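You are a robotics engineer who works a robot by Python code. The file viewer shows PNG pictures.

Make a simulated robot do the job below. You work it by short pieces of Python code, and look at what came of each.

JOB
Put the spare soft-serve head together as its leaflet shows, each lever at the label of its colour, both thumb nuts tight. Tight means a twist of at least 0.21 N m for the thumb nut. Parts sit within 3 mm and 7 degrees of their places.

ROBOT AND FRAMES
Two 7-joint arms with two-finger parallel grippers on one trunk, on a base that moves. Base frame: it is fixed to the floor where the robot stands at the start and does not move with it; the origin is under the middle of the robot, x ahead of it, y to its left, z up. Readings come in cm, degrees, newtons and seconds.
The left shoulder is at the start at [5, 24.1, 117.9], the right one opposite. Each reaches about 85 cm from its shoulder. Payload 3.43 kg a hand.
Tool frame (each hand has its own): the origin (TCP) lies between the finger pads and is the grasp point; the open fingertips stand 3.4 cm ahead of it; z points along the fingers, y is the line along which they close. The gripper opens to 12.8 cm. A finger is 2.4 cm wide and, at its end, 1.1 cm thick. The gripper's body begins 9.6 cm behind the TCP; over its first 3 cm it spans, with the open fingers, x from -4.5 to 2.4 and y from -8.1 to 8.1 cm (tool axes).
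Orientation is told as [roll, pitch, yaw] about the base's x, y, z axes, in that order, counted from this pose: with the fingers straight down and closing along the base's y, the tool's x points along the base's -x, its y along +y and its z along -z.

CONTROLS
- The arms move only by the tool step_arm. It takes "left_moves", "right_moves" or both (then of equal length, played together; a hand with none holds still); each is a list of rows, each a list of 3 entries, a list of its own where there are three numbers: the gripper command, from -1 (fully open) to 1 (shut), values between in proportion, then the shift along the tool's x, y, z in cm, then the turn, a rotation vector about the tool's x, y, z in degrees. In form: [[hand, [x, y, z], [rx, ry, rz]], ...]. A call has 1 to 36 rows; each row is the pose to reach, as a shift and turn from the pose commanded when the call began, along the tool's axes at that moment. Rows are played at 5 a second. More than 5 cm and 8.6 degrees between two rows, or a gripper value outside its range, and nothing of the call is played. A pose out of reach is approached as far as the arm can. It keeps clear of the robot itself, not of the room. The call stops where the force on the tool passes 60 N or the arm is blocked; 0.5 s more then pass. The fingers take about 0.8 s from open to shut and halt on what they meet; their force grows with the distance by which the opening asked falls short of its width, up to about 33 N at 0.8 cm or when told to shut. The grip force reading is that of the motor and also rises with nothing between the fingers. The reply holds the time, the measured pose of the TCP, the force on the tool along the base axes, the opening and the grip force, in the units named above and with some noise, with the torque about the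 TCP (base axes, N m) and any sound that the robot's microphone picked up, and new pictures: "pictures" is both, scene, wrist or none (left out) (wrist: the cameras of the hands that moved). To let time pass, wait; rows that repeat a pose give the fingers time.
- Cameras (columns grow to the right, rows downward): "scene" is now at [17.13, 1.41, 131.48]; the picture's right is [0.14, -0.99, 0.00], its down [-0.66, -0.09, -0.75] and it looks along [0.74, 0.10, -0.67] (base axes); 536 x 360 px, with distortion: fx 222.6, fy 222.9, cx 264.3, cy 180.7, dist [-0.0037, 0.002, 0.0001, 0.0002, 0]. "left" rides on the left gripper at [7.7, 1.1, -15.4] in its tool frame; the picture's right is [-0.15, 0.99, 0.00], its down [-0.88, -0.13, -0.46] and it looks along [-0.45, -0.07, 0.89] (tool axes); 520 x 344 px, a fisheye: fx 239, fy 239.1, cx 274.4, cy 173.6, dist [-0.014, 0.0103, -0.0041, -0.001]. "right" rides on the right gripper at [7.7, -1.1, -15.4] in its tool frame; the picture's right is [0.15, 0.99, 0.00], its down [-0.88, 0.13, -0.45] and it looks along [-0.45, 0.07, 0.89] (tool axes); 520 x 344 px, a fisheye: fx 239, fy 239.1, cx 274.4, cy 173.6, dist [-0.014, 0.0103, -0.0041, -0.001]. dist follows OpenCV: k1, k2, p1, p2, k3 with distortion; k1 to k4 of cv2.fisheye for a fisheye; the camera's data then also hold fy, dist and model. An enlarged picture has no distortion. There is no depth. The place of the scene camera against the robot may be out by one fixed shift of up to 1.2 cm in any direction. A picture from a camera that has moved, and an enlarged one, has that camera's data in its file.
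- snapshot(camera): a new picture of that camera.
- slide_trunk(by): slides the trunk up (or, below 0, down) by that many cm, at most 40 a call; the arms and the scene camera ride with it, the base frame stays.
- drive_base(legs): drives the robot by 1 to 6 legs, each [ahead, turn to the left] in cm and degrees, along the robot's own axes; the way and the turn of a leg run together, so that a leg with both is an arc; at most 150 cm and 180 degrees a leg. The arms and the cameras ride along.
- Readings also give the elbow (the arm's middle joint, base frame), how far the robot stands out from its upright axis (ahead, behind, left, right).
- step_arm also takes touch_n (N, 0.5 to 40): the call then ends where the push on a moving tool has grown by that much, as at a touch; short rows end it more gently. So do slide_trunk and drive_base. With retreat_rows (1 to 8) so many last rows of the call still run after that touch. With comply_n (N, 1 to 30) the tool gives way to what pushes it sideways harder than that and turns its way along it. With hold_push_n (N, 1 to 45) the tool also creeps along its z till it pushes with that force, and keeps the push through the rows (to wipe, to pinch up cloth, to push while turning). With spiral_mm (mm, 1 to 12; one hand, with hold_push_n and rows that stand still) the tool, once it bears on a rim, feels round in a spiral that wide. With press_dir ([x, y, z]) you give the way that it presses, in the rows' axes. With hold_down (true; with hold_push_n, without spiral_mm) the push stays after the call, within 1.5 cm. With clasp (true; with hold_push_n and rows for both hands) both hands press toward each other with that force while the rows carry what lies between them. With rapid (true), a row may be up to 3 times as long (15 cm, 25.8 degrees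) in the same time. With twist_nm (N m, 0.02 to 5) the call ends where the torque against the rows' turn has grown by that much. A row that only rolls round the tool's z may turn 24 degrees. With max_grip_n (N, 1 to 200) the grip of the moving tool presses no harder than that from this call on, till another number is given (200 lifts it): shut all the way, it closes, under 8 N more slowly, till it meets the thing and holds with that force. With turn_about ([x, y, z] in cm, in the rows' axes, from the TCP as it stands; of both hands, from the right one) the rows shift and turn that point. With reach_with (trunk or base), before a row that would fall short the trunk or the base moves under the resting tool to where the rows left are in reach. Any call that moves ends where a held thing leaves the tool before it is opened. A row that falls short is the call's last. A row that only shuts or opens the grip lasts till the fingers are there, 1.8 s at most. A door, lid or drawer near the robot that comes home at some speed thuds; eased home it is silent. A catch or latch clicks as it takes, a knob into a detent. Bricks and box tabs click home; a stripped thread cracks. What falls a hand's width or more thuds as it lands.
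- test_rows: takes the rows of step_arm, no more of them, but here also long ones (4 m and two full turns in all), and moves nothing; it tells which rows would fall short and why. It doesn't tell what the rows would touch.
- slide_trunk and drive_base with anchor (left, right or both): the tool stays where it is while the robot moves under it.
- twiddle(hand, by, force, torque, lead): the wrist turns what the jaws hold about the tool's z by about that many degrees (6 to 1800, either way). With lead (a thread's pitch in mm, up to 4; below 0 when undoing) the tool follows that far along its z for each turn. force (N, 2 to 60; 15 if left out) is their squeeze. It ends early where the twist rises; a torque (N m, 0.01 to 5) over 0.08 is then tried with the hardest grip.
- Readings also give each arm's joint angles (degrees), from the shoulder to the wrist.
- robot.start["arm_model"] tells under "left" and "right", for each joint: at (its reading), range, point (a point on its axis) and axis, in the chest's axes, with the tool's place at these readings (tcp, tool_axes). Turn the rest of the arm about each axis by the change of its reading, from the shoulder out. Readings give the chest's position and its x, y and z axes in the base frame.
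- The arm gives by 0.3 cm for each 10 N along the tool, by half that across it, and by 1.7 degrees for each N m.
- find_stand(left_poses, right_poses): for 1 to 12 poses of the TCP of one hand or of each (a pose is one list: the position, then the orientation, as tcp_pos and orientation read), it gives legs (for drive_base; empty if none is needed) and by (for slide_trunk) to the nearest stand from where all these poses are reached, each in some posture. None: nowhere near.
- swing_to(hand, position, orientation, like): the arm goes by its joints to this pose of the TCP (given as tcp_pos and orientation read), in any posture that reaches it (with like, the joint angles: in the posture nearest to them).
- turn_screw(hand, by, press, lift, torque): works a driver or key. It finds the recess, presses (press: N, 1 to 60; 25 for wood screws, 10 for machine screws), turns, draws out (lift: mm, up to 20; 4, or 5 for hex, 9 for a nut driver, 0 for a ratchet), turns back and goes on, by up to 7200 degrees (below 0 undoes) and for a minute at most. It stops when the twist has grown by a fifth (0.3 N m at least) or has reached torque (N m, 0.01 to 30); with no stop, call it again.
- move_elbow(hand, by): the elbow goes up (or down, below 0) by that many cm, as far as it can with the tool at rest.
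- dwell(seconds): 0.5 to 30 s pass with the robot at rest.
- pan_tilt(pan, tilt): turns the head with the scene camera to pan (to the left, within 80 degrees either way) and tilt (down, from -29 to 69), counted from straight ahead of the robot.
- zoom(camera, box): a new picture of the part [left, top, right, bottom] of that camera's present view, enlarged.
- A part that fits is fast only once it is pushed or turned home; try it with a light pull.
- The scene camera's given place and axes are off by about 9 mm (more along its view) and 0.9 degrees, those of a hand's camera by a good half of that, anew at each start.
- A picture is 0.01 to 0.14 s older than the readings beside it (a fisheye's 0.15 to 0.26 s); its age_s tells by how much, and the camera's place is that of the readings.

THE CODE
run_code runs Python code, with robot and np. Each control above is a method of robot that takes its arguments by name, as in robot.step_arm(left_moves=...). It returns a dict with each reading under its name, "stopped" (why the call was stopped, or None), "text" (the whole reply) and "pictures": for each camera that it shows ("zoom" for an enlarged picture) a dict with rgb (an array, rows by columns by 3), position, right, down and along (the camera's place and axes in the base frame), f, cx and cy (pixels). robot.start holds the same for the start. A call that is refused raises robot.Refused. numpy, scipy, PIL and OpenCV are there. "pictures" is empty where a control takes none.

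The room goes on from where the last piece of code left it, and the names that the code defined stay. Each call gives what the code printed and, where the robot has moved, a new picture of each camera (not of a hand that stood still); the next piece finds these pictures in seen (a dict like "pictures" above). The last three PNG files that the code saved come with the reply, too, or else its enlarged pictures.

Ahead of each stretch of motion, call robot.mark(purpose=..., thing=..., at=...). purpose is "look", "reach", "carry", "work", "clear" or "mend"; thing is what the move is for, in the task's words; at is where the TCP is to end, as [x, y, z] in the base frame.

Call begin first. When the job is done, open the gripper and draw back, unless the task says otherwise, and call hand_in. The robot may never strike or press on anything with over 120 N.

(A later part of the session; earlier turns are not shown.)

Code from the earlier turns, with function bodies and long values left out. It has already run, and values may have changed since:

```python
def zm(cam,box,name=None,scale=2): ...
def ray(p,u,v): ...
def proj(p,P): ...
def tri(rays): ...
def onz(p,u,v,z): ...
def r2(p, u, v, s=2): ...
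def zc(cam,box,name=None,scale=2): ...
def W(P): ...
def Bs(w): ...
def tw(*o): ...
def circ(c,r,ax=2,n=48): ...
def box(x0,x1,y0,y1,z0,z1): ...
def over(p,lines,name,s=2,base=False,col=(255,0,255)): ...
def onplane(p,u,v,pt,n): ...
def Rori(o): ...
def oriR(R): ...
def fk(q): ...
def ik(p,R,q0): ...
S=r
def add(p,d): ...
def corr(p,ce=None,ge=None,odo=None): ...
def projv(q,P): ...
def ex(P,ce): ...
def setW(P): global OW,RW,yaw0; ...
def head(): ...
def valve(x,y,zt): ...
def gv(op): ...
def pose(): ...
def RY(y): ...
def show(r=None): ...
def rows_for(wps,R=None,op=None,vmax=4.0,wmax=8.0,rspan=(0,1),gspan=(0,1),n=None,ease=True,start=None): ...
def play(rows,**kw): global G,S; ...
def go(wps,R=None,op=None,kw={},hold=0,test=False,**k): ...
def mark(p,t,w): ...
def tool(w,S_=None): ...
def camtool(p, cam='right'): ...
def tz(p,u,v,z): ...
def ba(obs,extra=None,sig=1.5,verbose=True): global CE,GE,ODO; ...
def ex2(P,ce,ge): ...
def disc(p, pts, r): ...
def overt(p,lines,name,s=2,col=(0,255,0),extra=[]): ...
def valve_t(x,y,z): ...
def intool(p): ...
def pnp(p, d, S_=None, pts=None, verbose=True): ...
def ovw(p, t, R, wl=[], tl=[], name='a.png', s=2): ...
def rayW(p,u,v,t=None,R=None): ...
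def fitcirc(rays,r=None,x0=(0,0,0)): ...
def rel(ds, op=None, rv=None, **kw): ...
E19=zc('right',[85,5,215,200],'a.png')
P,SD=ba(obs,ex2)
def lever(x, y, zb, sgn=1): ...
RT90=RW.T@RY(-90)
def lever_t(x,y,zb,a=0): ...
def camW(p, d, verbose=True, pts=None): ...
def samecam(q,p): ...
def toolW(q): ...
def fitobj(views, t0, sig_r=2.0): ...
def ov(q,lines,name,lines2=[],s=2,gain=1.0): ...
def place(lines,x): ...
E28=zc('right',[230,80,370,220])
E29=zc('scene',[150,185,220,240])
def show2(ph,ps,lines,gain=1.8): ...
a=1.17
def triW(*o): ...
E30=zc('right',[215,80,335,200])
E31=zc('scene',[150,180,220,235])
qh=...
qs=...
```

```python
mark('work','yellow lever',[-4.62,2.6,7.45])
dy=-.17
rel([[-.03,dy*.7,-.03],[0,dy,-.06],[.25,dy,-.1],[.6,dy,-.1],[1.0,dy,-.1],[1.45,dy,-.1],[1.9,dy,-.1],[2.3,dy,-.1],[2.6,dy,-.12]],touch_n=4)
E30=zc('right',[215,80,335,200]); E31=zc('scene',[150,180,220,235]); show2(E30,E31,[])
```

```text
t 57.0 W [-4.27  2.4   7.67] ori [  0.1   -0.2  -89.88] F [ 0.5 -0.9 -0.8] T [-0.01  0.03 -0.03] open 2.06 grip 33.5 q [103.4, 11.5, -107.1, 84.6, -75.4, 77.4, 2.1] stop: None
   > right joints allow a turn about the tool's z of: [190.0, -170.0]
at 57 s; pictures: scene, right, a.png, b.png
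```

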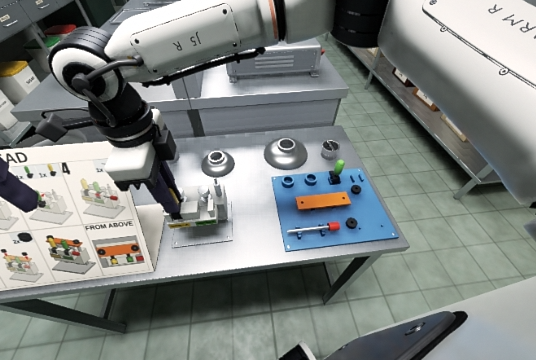

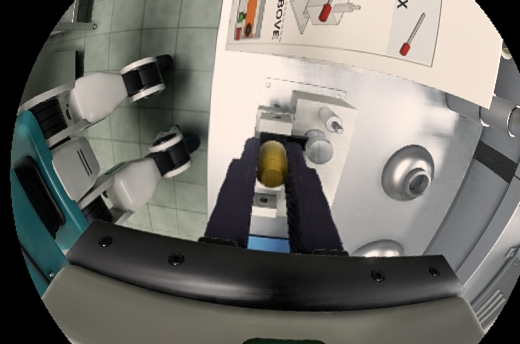

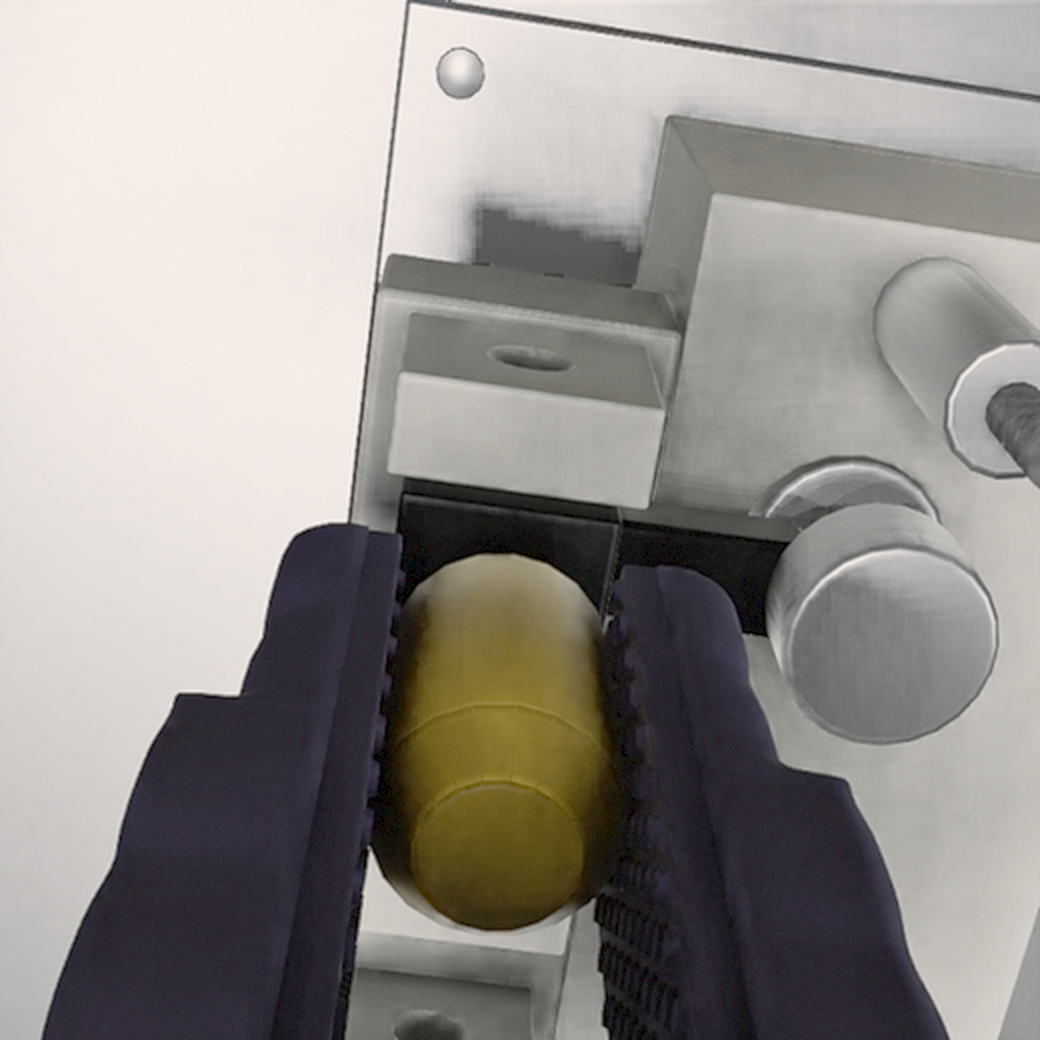

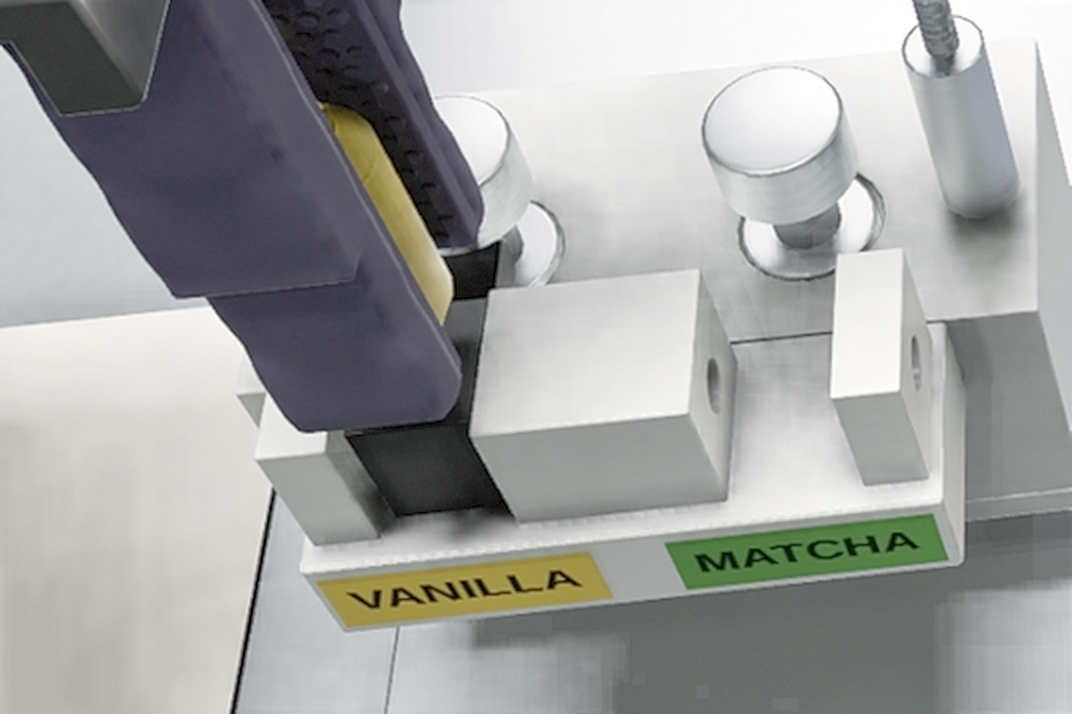

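```python
qh=camW(E30,dict(bsFL=(460,72),bodyFL=(714,194),lFLt=(399,372),lBLt=(666,408),lFRt=(388,472),lBRt=(652,507),midBRt=(560,954)))
qs=camW(E31,dict(midFLt=(470,436),midFRt=(688,414),midBRt=(699,269),midBLt=(490,290),midFRb=(727,499),midFLb=(520,522),rFRt=(898,391),rFLt=(831,397),rBRt=(902,249),rBLt=(837,255),rFRb=(927,478),bodyFR=(1036,311),lFLt=(254,459),lFRt=(326,452),lFRb=(379,538)))
x=fitobj([(qh,[((0,0,8.63),(497,853)),((-a,1,2.6),(403,493)),((a,1,2.6),(618,522))]),(qs,[((-a,1,0),(396,517)),((-a,1,2.6),(344,435))])],[-4.6,2.8,.2],sig_r=.5)
print(toolW(qh)[0].round(2))
```

```text
right dx [-0.2   0.17 -0.25 -0.01 -0.05  0.11] res [1.0, 2.0, 1.0, 2.0, 1.0, 5.0, 3.0]
scene dx [-0.02 -0.08  0.01  0.02 -0.03  0.01] res [1.0, 1.0, 2.0, 2.0, 2.0, 1.0, 1.0, 1.0, 1.0, 1.0, 1.0, 1.0, 1.0, 1.0, 1.0]
obj [-4.63  2.7   0.21 -0.79 -0.4   0.37] res [1.0, 1.0, 4.0, 5.0, 6.0]
[-4.66  2.53  7.4 ]
at 57 s; pictures: none, as the robot has not moved
```

```python
mark('carry','yellow lever',[-4.62,2.6,7.25])
rel([[.03,.04,-.08],[.03,.06,-.17]],touch_n=3)
mark('clear','yellow lever',[-4.62,2.6,13.5])
rel([[0,0,0],[0,0,0],[0,0,0],[0,0,.6],[0,0,2.0],[0,0,3.8],[0,0,5.3],[0,0,6.2]],op=3.2)
E32=zc('right',[225,75,325,175]); E33=zc('scene',[150,170,220,235]); show2(E32,E33,[])
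```

```text
t 57.7 W [-4.38  2.52  7.48] ori [  0.1   -0.2  -89.88] F [ 0.1 -0.7 -0.2] T [-0.   -0.01  0.05] open 2.06 grip 32.6 q [103.3, 11.5, -107.1, 84.7, -75.5, 77.3, 2.1] stop: None
   > right joints allow a turn about the tool's z of: [190.0, -170.0]
t 60.1 W [-4.37  2.56 13.69] ori [  0.1   -0.2  -89.88] F [ 0.8 -0.2  0.7] T [-0.04  0.03 -0.02] open 3.15 grip 0.0 q [108.3, 11.8, -103.0, 83.0, -71.2, 83.6, 0.6] stop: None
   > right joints allow a turn about the tool's z of: [190.0, -170.0]
at 60 s; pictures: scene, right, a.png, b.png
```

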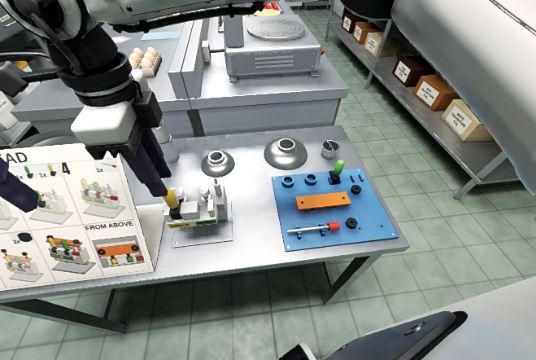

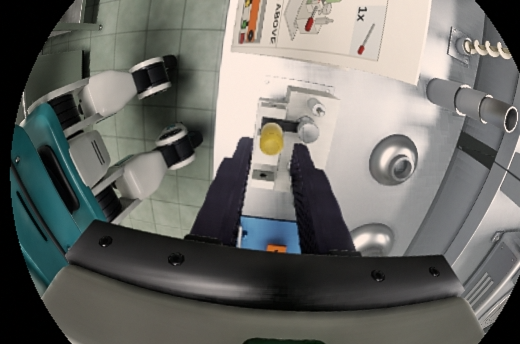

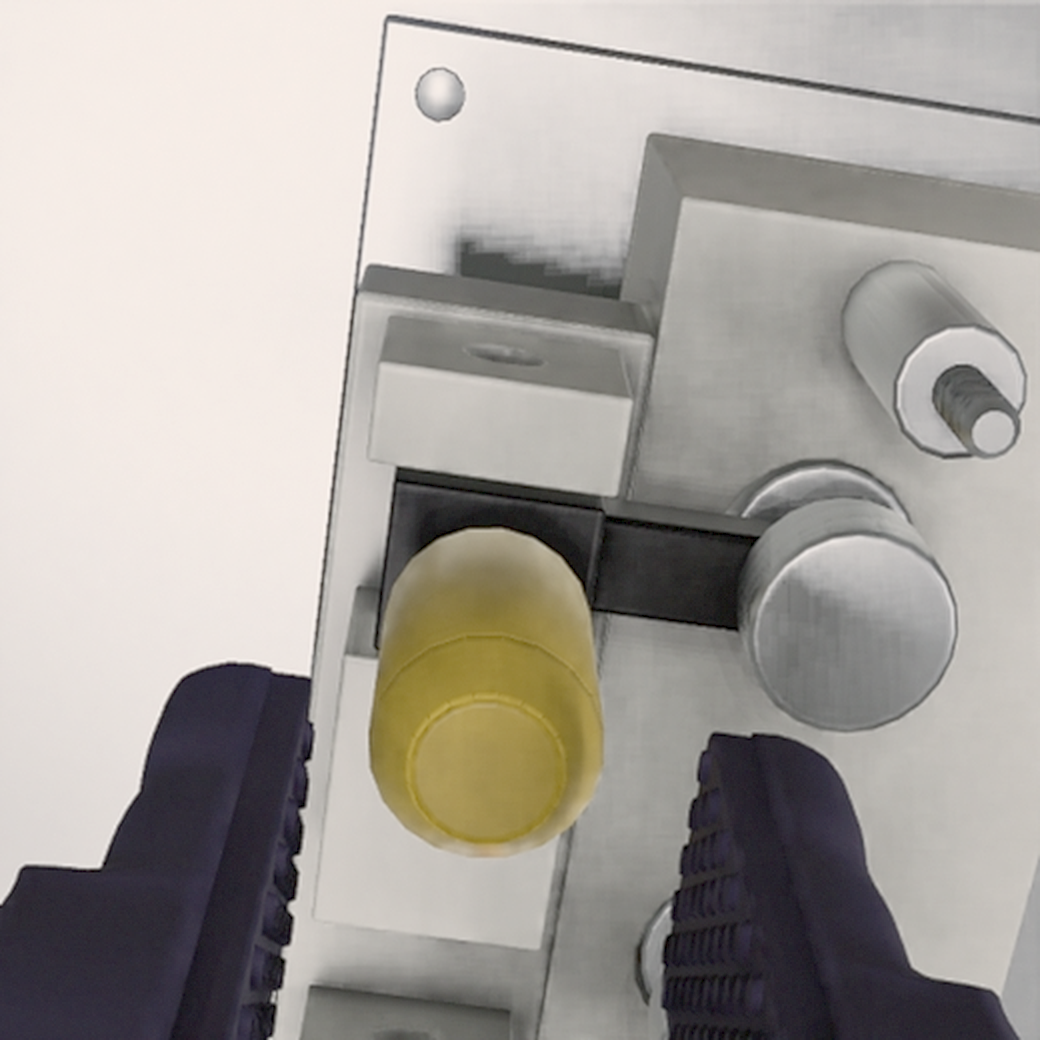

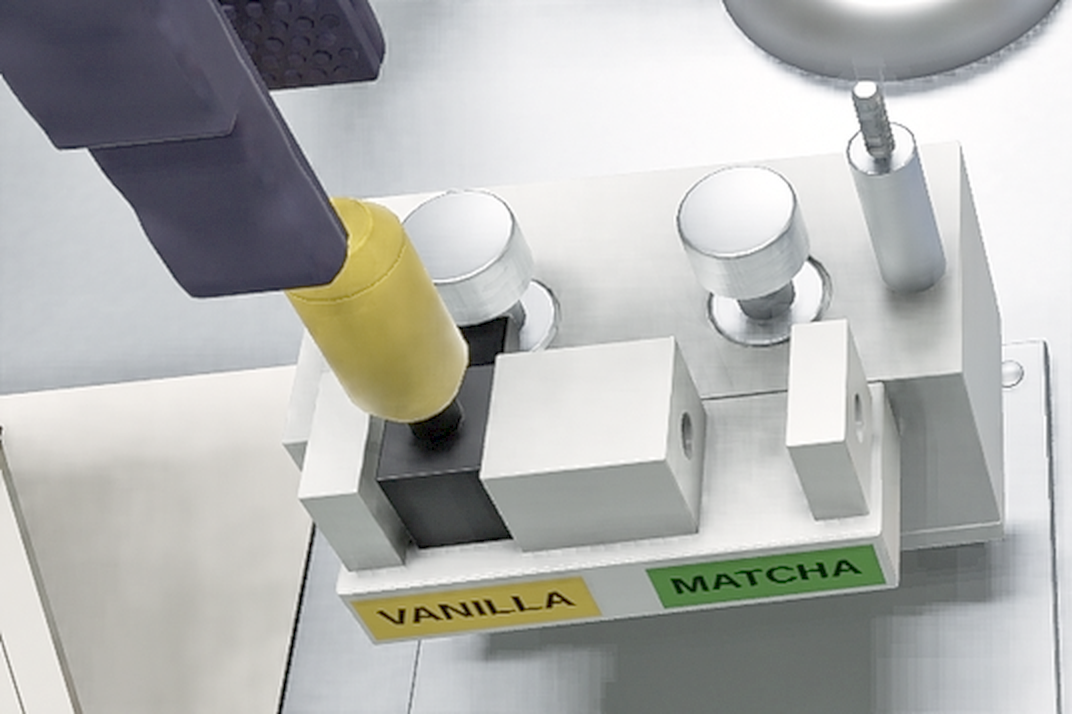

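```python
lg=W(P['green']); tgt=[lg[0],lg[1],lg[2]-4.35+3.4]
mark('reach','green lever',tgt)
go([[-3,-5,13.6],[5.5,-28,9.5],[lg[0],lg[1],3.2],tgt],RY(-90),4.0,vmax=4.4,gspan=(0.1,.4))
E34=zc('right',[235,105,335,205]); overt(E34,lever_t(0,0,7.65),'a.png')
```

```text
t 64.1 W [  8.32 -38.72  -2.68] ori [  0.1    0.3  -90.18] F [-0.3 -0.2 -0.2] T [-0.03 -0.    0.  ] open 3.94 grip 0.1 q [98.5, 72.2, -118.5, 94.6, -88.7, 69.2, -45.8] stop: None
   > right joints allow a turn about the tool's z of: [210.0, -120.0]
at 64 s; pictures: scene, right, a.png
```

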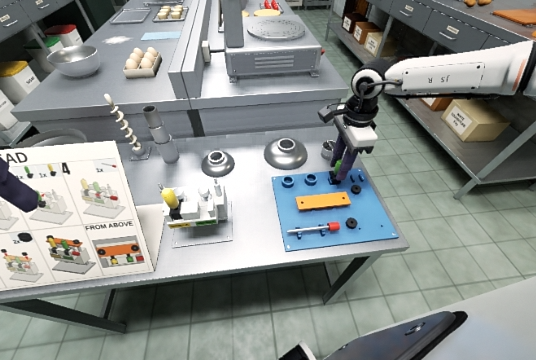

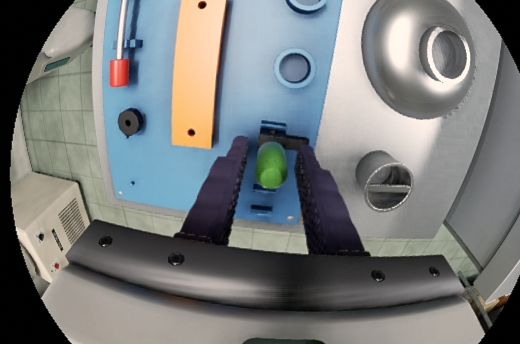

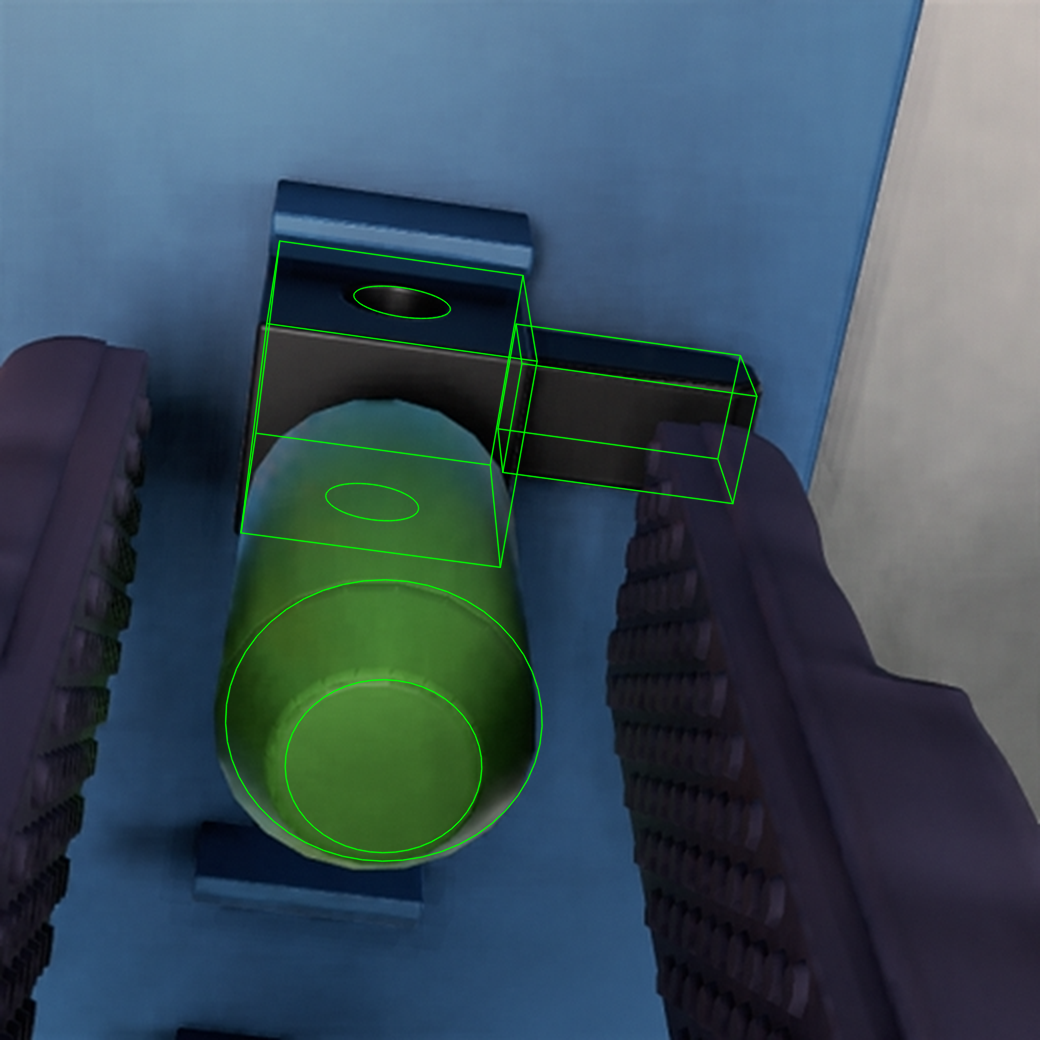

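```python
E35=zc('right',[100,40,230,160]); E35['g']='r10'; S10=S
mark('reach','green lever',tgt)
sh=[0,-.04,0]
play([[gv(3.0),sh,[0,0,0]],[gv(2.4),sh,[0,0,0]],[1,sh,[0,0,0]],[1,sh,[0,0,0]],[1,sh,[0,0,0]]])
c=W(pose()[0]); tgt=[-7.6,-3.0,8.15]
mark('carry','green lever',tgt)
go([c+[0,0,3.0],[4,-32,7.5],[-5.5,-15,12],[-7.9,-5.5,12.2],[-7.9,-3.0,10.3],tgt],RY(-90),vmax=3.6)
E30=zc('right',[215,50,345,200]); E31=zc('scene',[160,180,230,235]); show2(E30,E31,[])
```

```text
t 65.9 W [  8.32 -38.71  -2.68] ori [  0.1    0.3  -90.18] F [-0.5  0.2 -0.2] T [-0.04  0.02  0.01] open 2.06 grip 33.2 q [98.5, 72.2, -118.5, 94.6, -88.7, 69.2, -45.7] stop: None
   > right joints allow a turn about the tool's z of: [210.0, -120.0]
t 70.2 W [-7.72 -3.09  8.13] ori [ -0.1   -0.1  -89.78] F [-0.8  0.4 -0.5] T [ 0.01 -0.   -0.01] open 2.06 grip 32.6 q [105.3, 21.4, -106.3, 102.1, -77.7, 77.0, 9.6] stop: None
   > right joints allow a turn about the tool's z of: [190.0, -180.0]
at 70 s; pictures: scene, right, a.png, b.png
```

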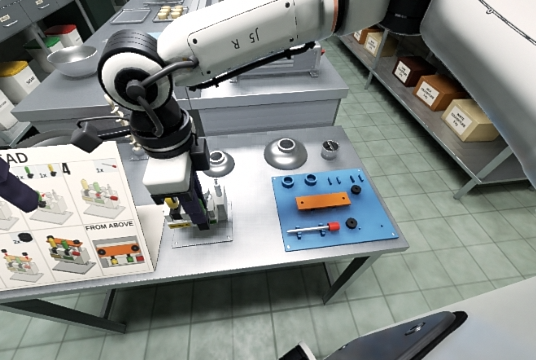

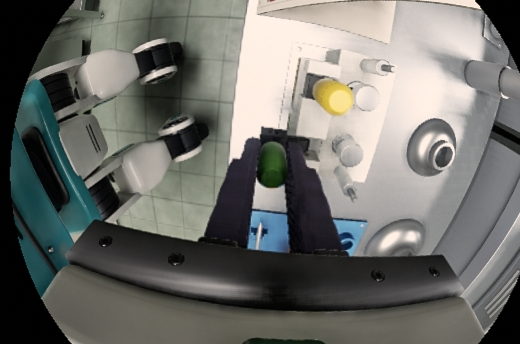

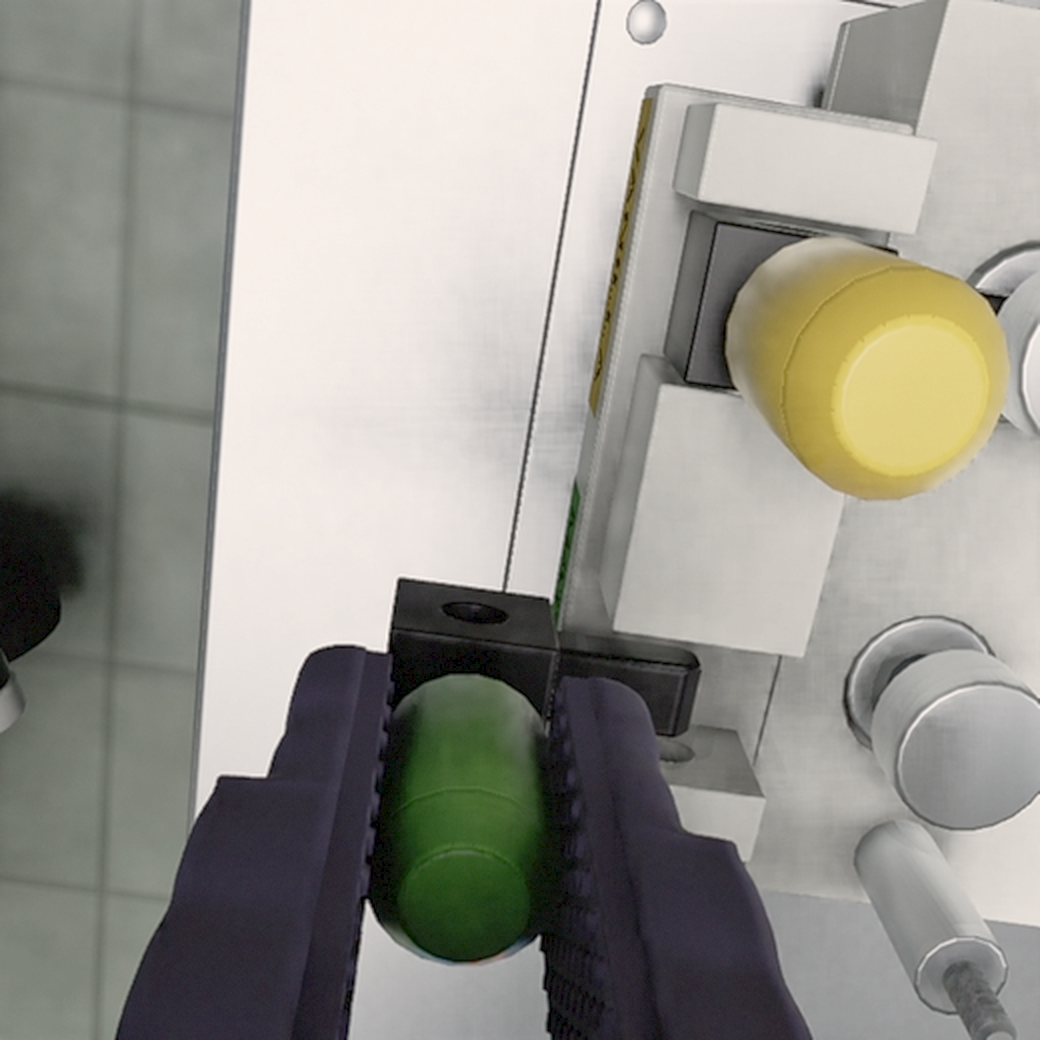

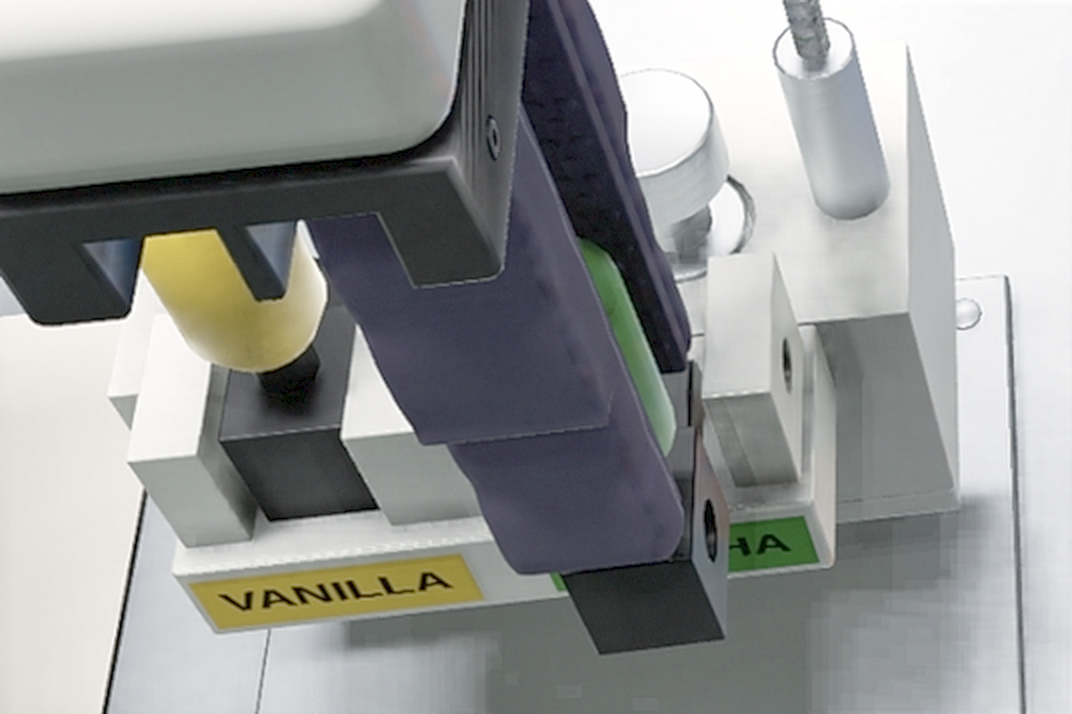

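```python
qh=camW(E30,dict(bsFL=(646,21),lFLt=(717,103),lBLt=(938,140),lFRt=(694,200),lBRt=(916,234),midFLt=(661,383),midFRt=(611,629),midBRt=(804,657),rBLt=(765,797),shR=(961,975)))
qs=camW(E31,dict(midFLt=(340,439),midFLb=(390,525),rFRt=(769,393),rFLt=(702,399),rBRt=(774,252),rBLt=(708,257),rFRb=(799,481),bodyFR=(907,314),lFLt=(126,462),lFRt=(198,455),lFRb=(250,541),bsBR=(967,314),bodyBR=(906,44)))
x=fitobj([(qh,[((-a,1,0),(398,578)),((a,1,0),(550,598)),((0,1,1.42),(474,613)),((0,0,8.63),(464,905)),((-a,1,2.6),(391,629)),((a,1,2.6),(558,651))]),(qs,[((-a,1,0),(601,655)),((-a,-1,0),(724,638)),((-a,-1,2.6),(690,558)),((a,-1,2.6),(698,427)),((a,-1,0),(730,511)),((0,-1,1.42),(711,529))])],[-7.7,-2.8,.6])
print(toolW(qh)[0].round(2))
```

```text
right dx [-0.05  0.19 -0.25  0.06 -0.01  0.02] res [1.0, 0.0, 1.0, 4.0, 3.0, 2.0, 1.0, 3.0, 1.0, 1.0]
scene dx [ 0.   -0.16 -0.08  0.12 -0.1   0.07] res [2.0, 0.0, 1.0, 2.0, 1.0, 2.0, 1.0, 1.0, 0.0, 2.0, 1.0, 2.0, 3.0]
obj [-7.96 -3.02  0.62 -0.56  0.3   0.17] res [2.0, 2.0, 1.0, 0.0, 1.0, 1.0, 2.0, 3.0, 2.0, 1.0, 1.0, 1.0]
[-7.91 -3.04  8.01]
at 70 s; pictures: none, as the robot has not moved
```

```python
mark('work','green lever',[-4.62,-2.87,7.6])
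dy=.17
rel([[.1,dy*.6,-.17],[.3,dy,-.33],[.55,dy,-.4],[.85,dy,-.4],[1.25,dy,-.4],[1.7,dy,-.4],[2.15,dy,-.4],[2.6,dy,-.4],[3.0,dy,-.4],[3.28,dy,-.42]],touch_n=4)
E30=zc('right',[215,50,345,200]); E31=zc('scene',[160,180,230,235]); show2(E30,E31,[])
```

```text
t 73.3 W [-4.53 -2.94  7.68] ori [ -0.1   -0.1  -89.78] F [-0.5  0.   0.3] T [ 0.02  0.01 -0.01] open 2.06 grip 33.0 q [103.8, 21.7, -106.6, 96.1, -77.9, 77.7, 3.6] stop: None
   > right joints allow a turn about the tool's z of: [190.0, -170.0]
at 73 s; pictures: scene, right, a.png, b.png
```

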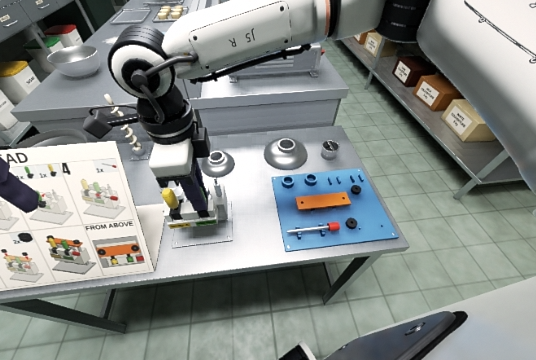

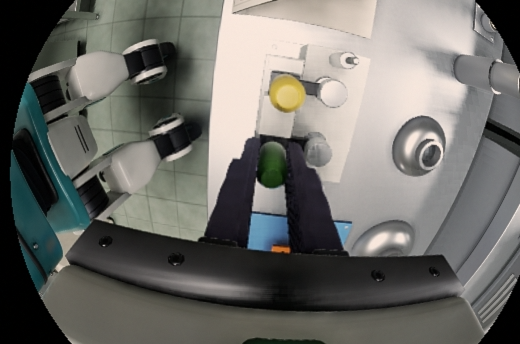

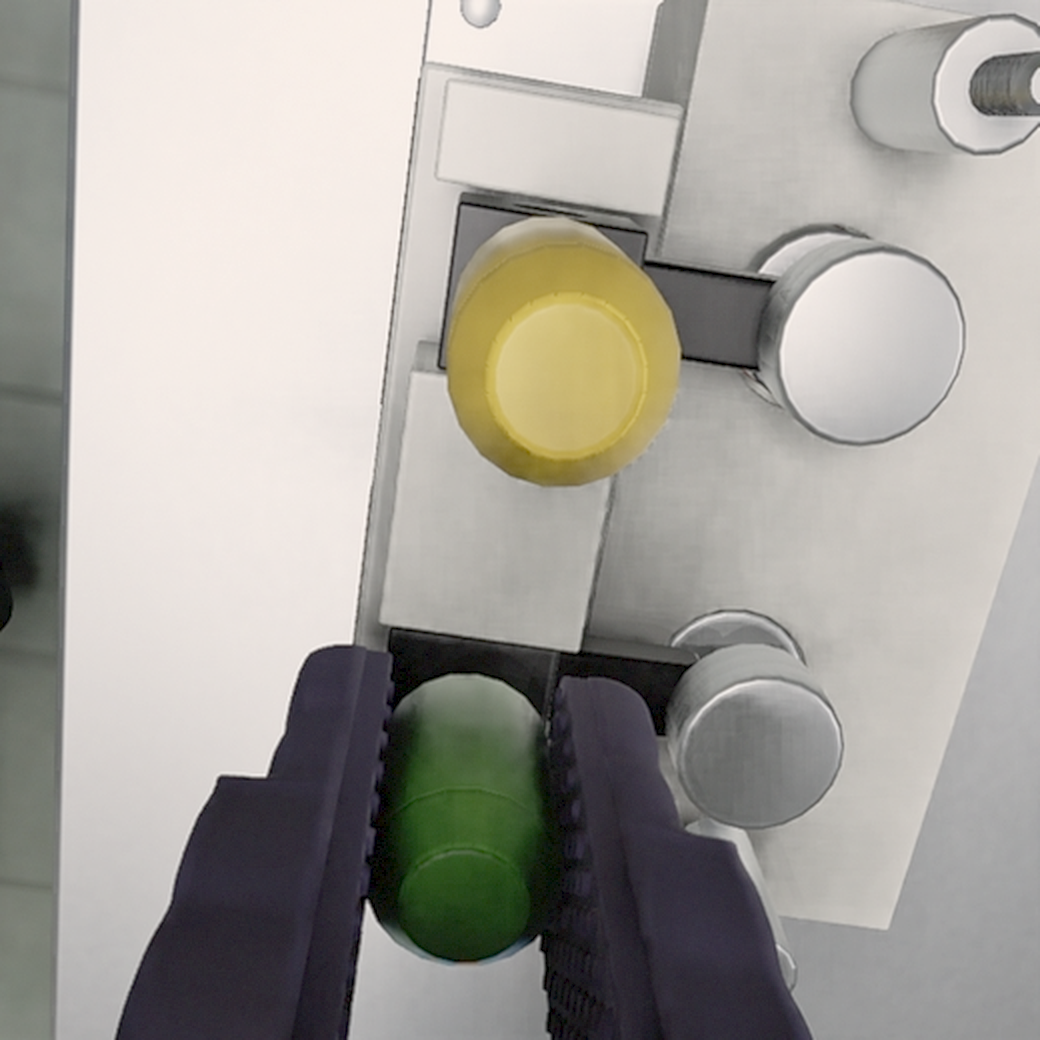

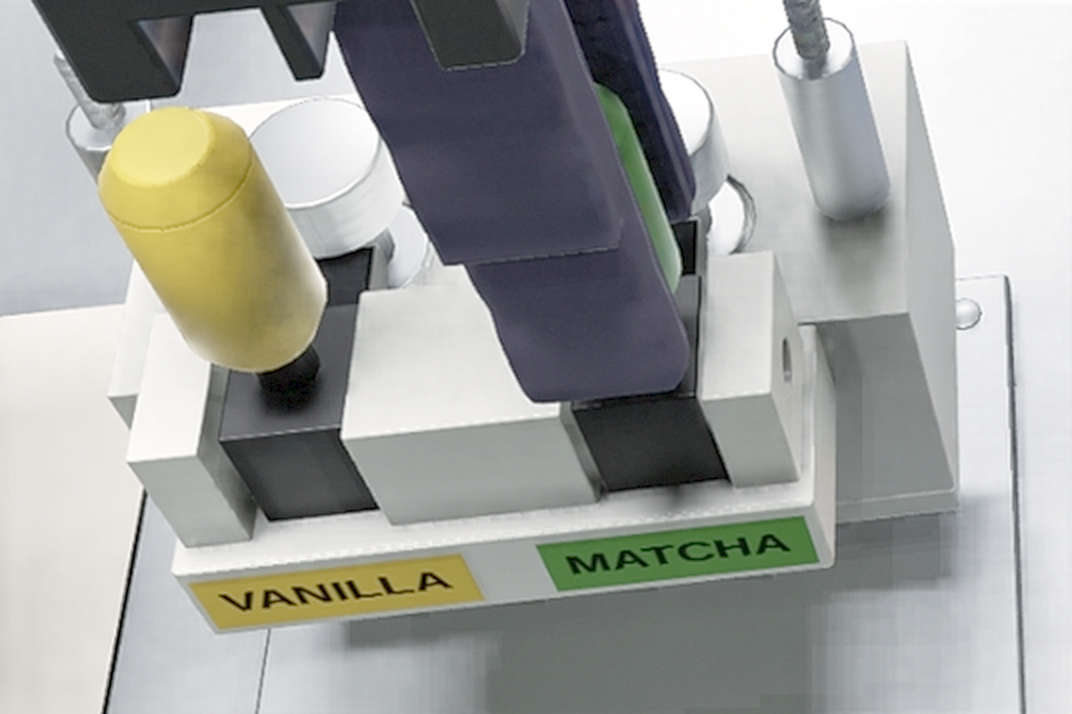

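```python
mark('carry','green lever',[-4.6,-2.9,7.45])
rel([[0,0,-.08],[0,0,-.17]],touch_n=3)
mark('clear','green lever',[-4.6,-2.9,13.6])
rel([[0,0,0],[0,0,0],[0,0,0],[0,0,.6],[0,0,2.0],[0,0,3.8],[0,0,5.3],[0,0,6.2]],op=3.2)
E32=zc('right',[225,45,345,185]); E33=zc('scene',[150,170,230,235]); show2(E32,E33,[])
def pin(x,y,z,L=11.1):
    return [circ([x,y-d,z],r,1) for d,r in ((0,.16),(.7,.36),(L,.36),(L,1.05),(L+2.7,1.05))]
for p,n in ((E19,'c.png'),):
    over(p,pin(*W(P['pintip'])),n)
```

```text
t 73.9 W [-4.51 -2.92  7.69] ori [ -0.1   -0.1  -89.78] F [-0.4 -0.3  2.7] T [0. 0. 0.] open 2.06 grip 32.9 q [103.7, 21.6, -106.6, 96.0, -78.0, 77.6, 3.6] stop: None
   > right joints allow a turn about the tool's z of: [190.0, -170.0]
t 76.3 W [-4.44 -2.89 13.71] ori [  0.    -0.1  -89.78] F [-1.   0.3  0.4] T [ 0.    0.02 -0.02] open 3.14 grip 0.2 q [109.4, 22.0, -103.2, 94.8, -72.3, 83.2, 2.1] stop: None
   > right joints allow a turn about the tool's z of: [190.0, -170.0]
at 76 s; pictures: scene, right, a.png, b.png, c.png
```

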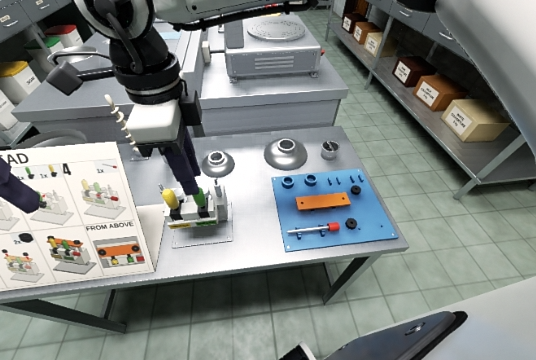

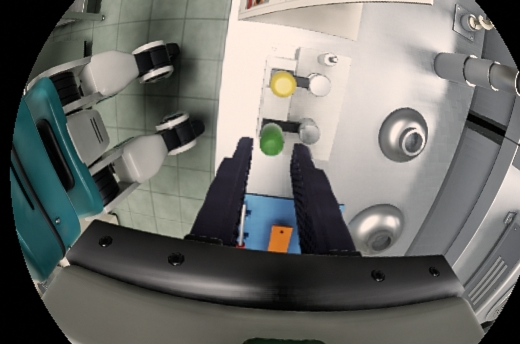

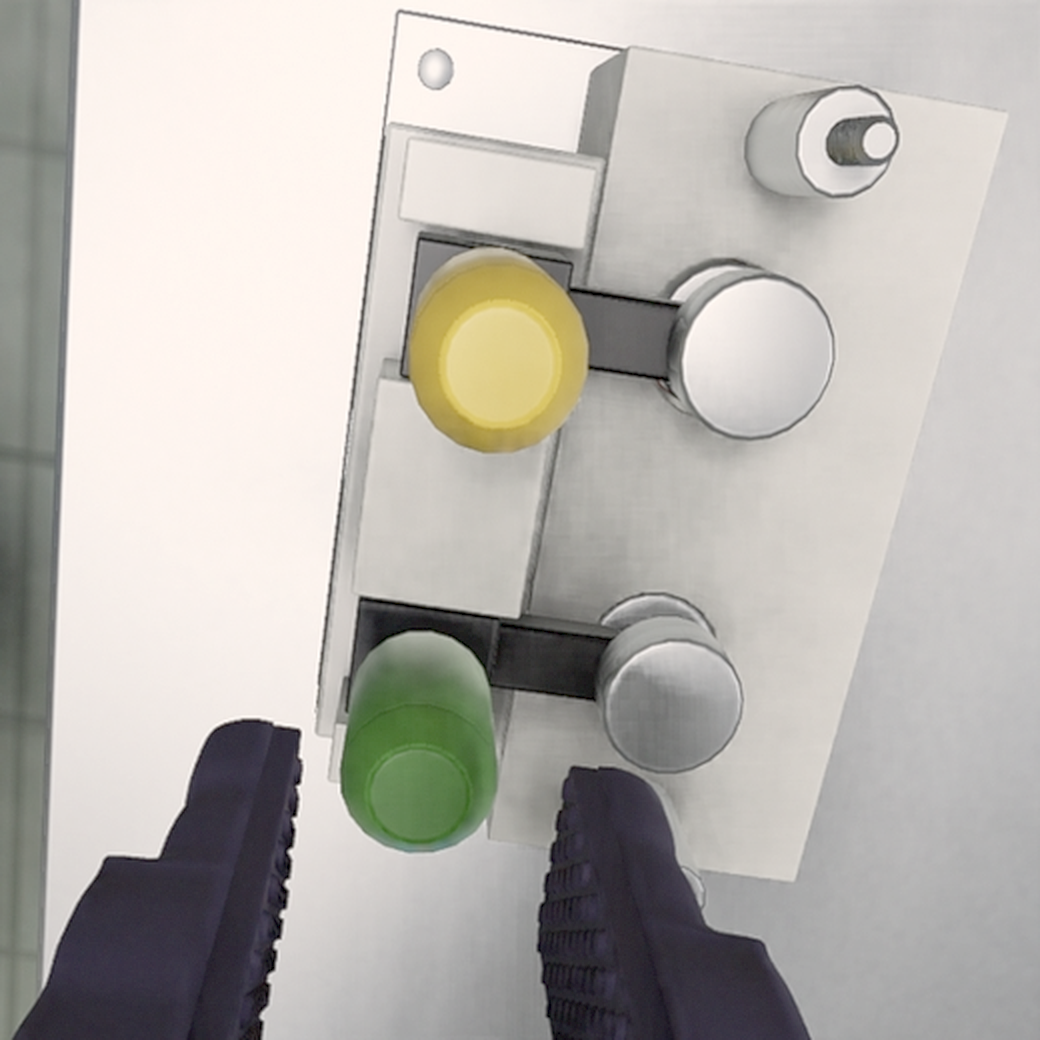

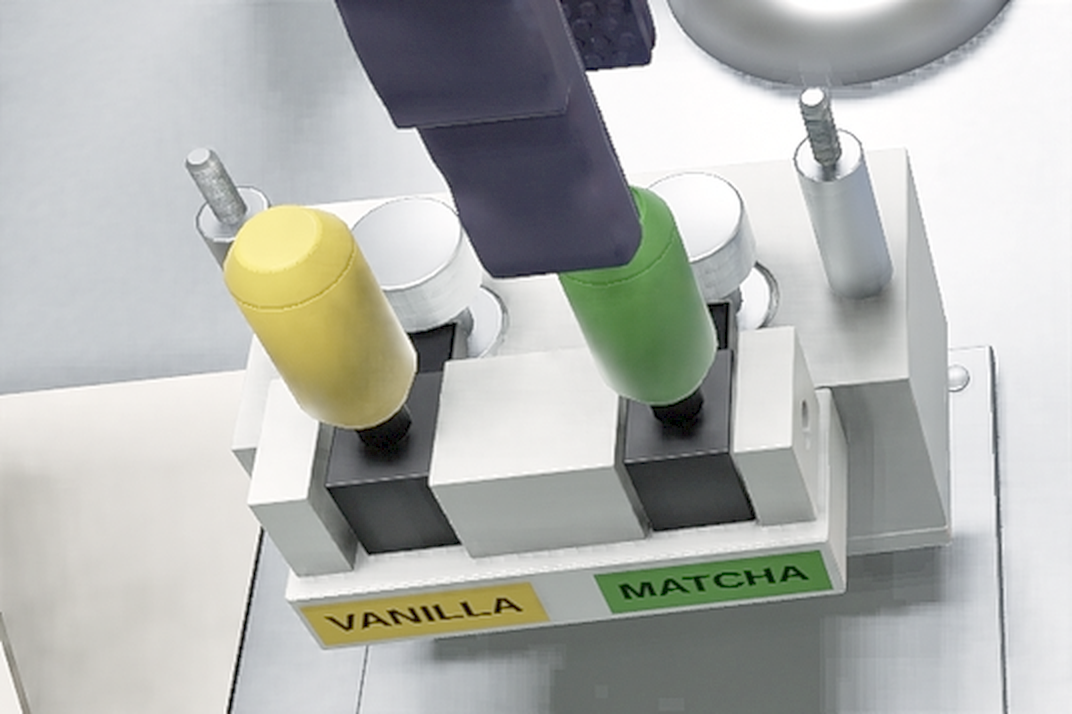

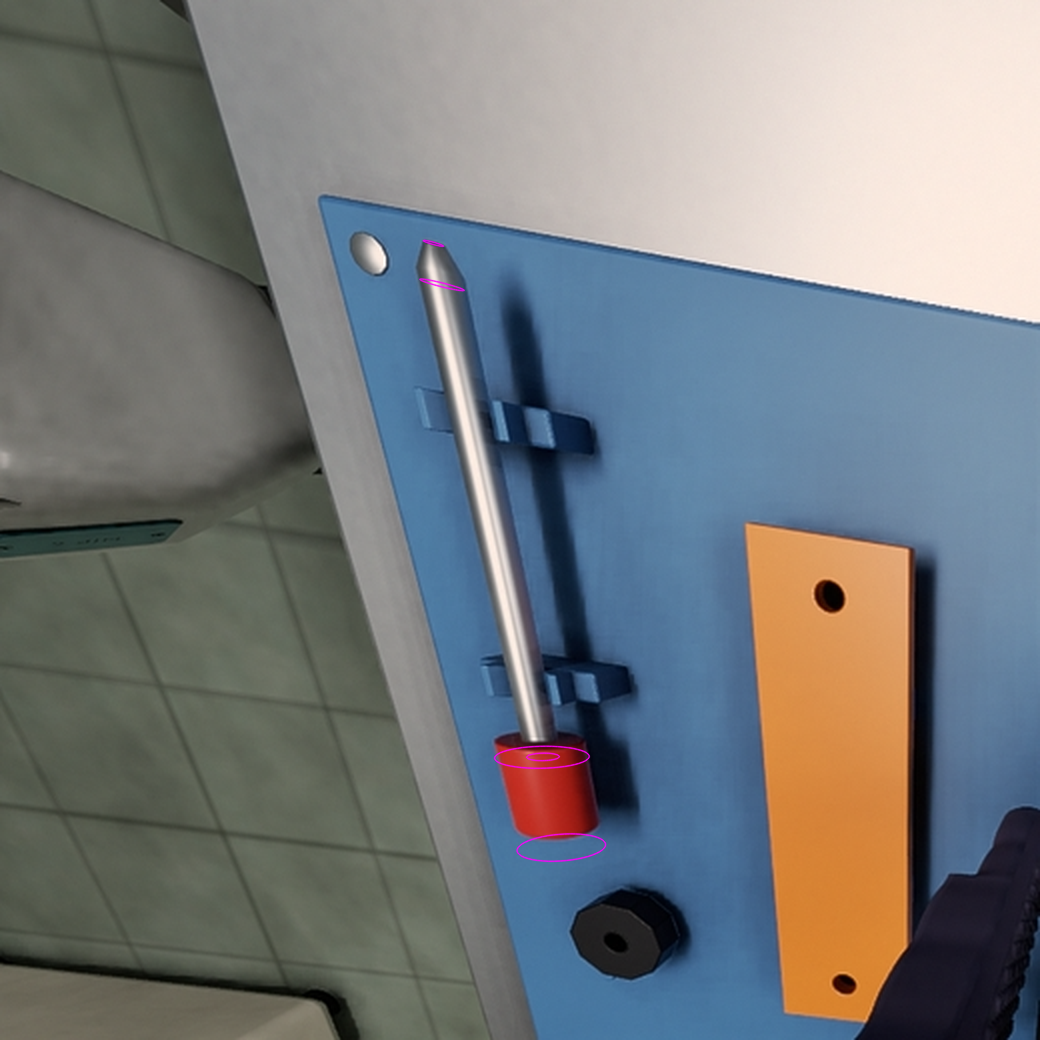

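```python
def pin(x,y,z,L=10.7):
    return [circ([x,y-d,z],r,1) for d,r in ((0,.16),(.55,.37),(L,.37),(L,1.0),(L+2.4,1.0))]+[np.array([[x+s*.37,y-.55,z],[x+s*.37,y-L,z]]) for s in (-1,1)]+[np.array([[x+s,y-L-2.4,z],[x+s,y-L,z]]) for s in (-1,1)]
pt=W(P['pintip']); tgt=[pt[0],pt[1]-10.7-1.2-.25,pt[2]-1.25+3.4]
mark('reach','pin',tgt)
go([[-5.2,-10,13.3],[-7,-27,6],[tgt[0],tgt[1],-2],tgt],RY(-90),3.6,vmax=4.2,gspan=(0.1,.4))
def pin_t(x,y,z): return [np.array(L)@RT90+[x,y,z] for L in pin(0,11.9,0)]
S11=S; E36=zc('right',[205,0,365,190]); overt(E36,pin_t(.25,0,2.15),'a.png')
E37=zc('scene',[280,200,360,250],'b.png')
```

```text
t 79.3 W [ -7.49 -33.38  -6.03] ori [ -0.1   -0.1  -89.78] F [ 0.1 -0.1 -0.7] T [ 0.01 -0.02  0.  ] open 3.56 grip 0.0 q [93.5, 78.5, -123.7, 127.9, -109.0, 66.3, -14.4] stop: None
   > right joints allow a turn about the tool's z of: [180.0, -160.0]
at 79 s; pictures: scene, right, a.png, b.png
```

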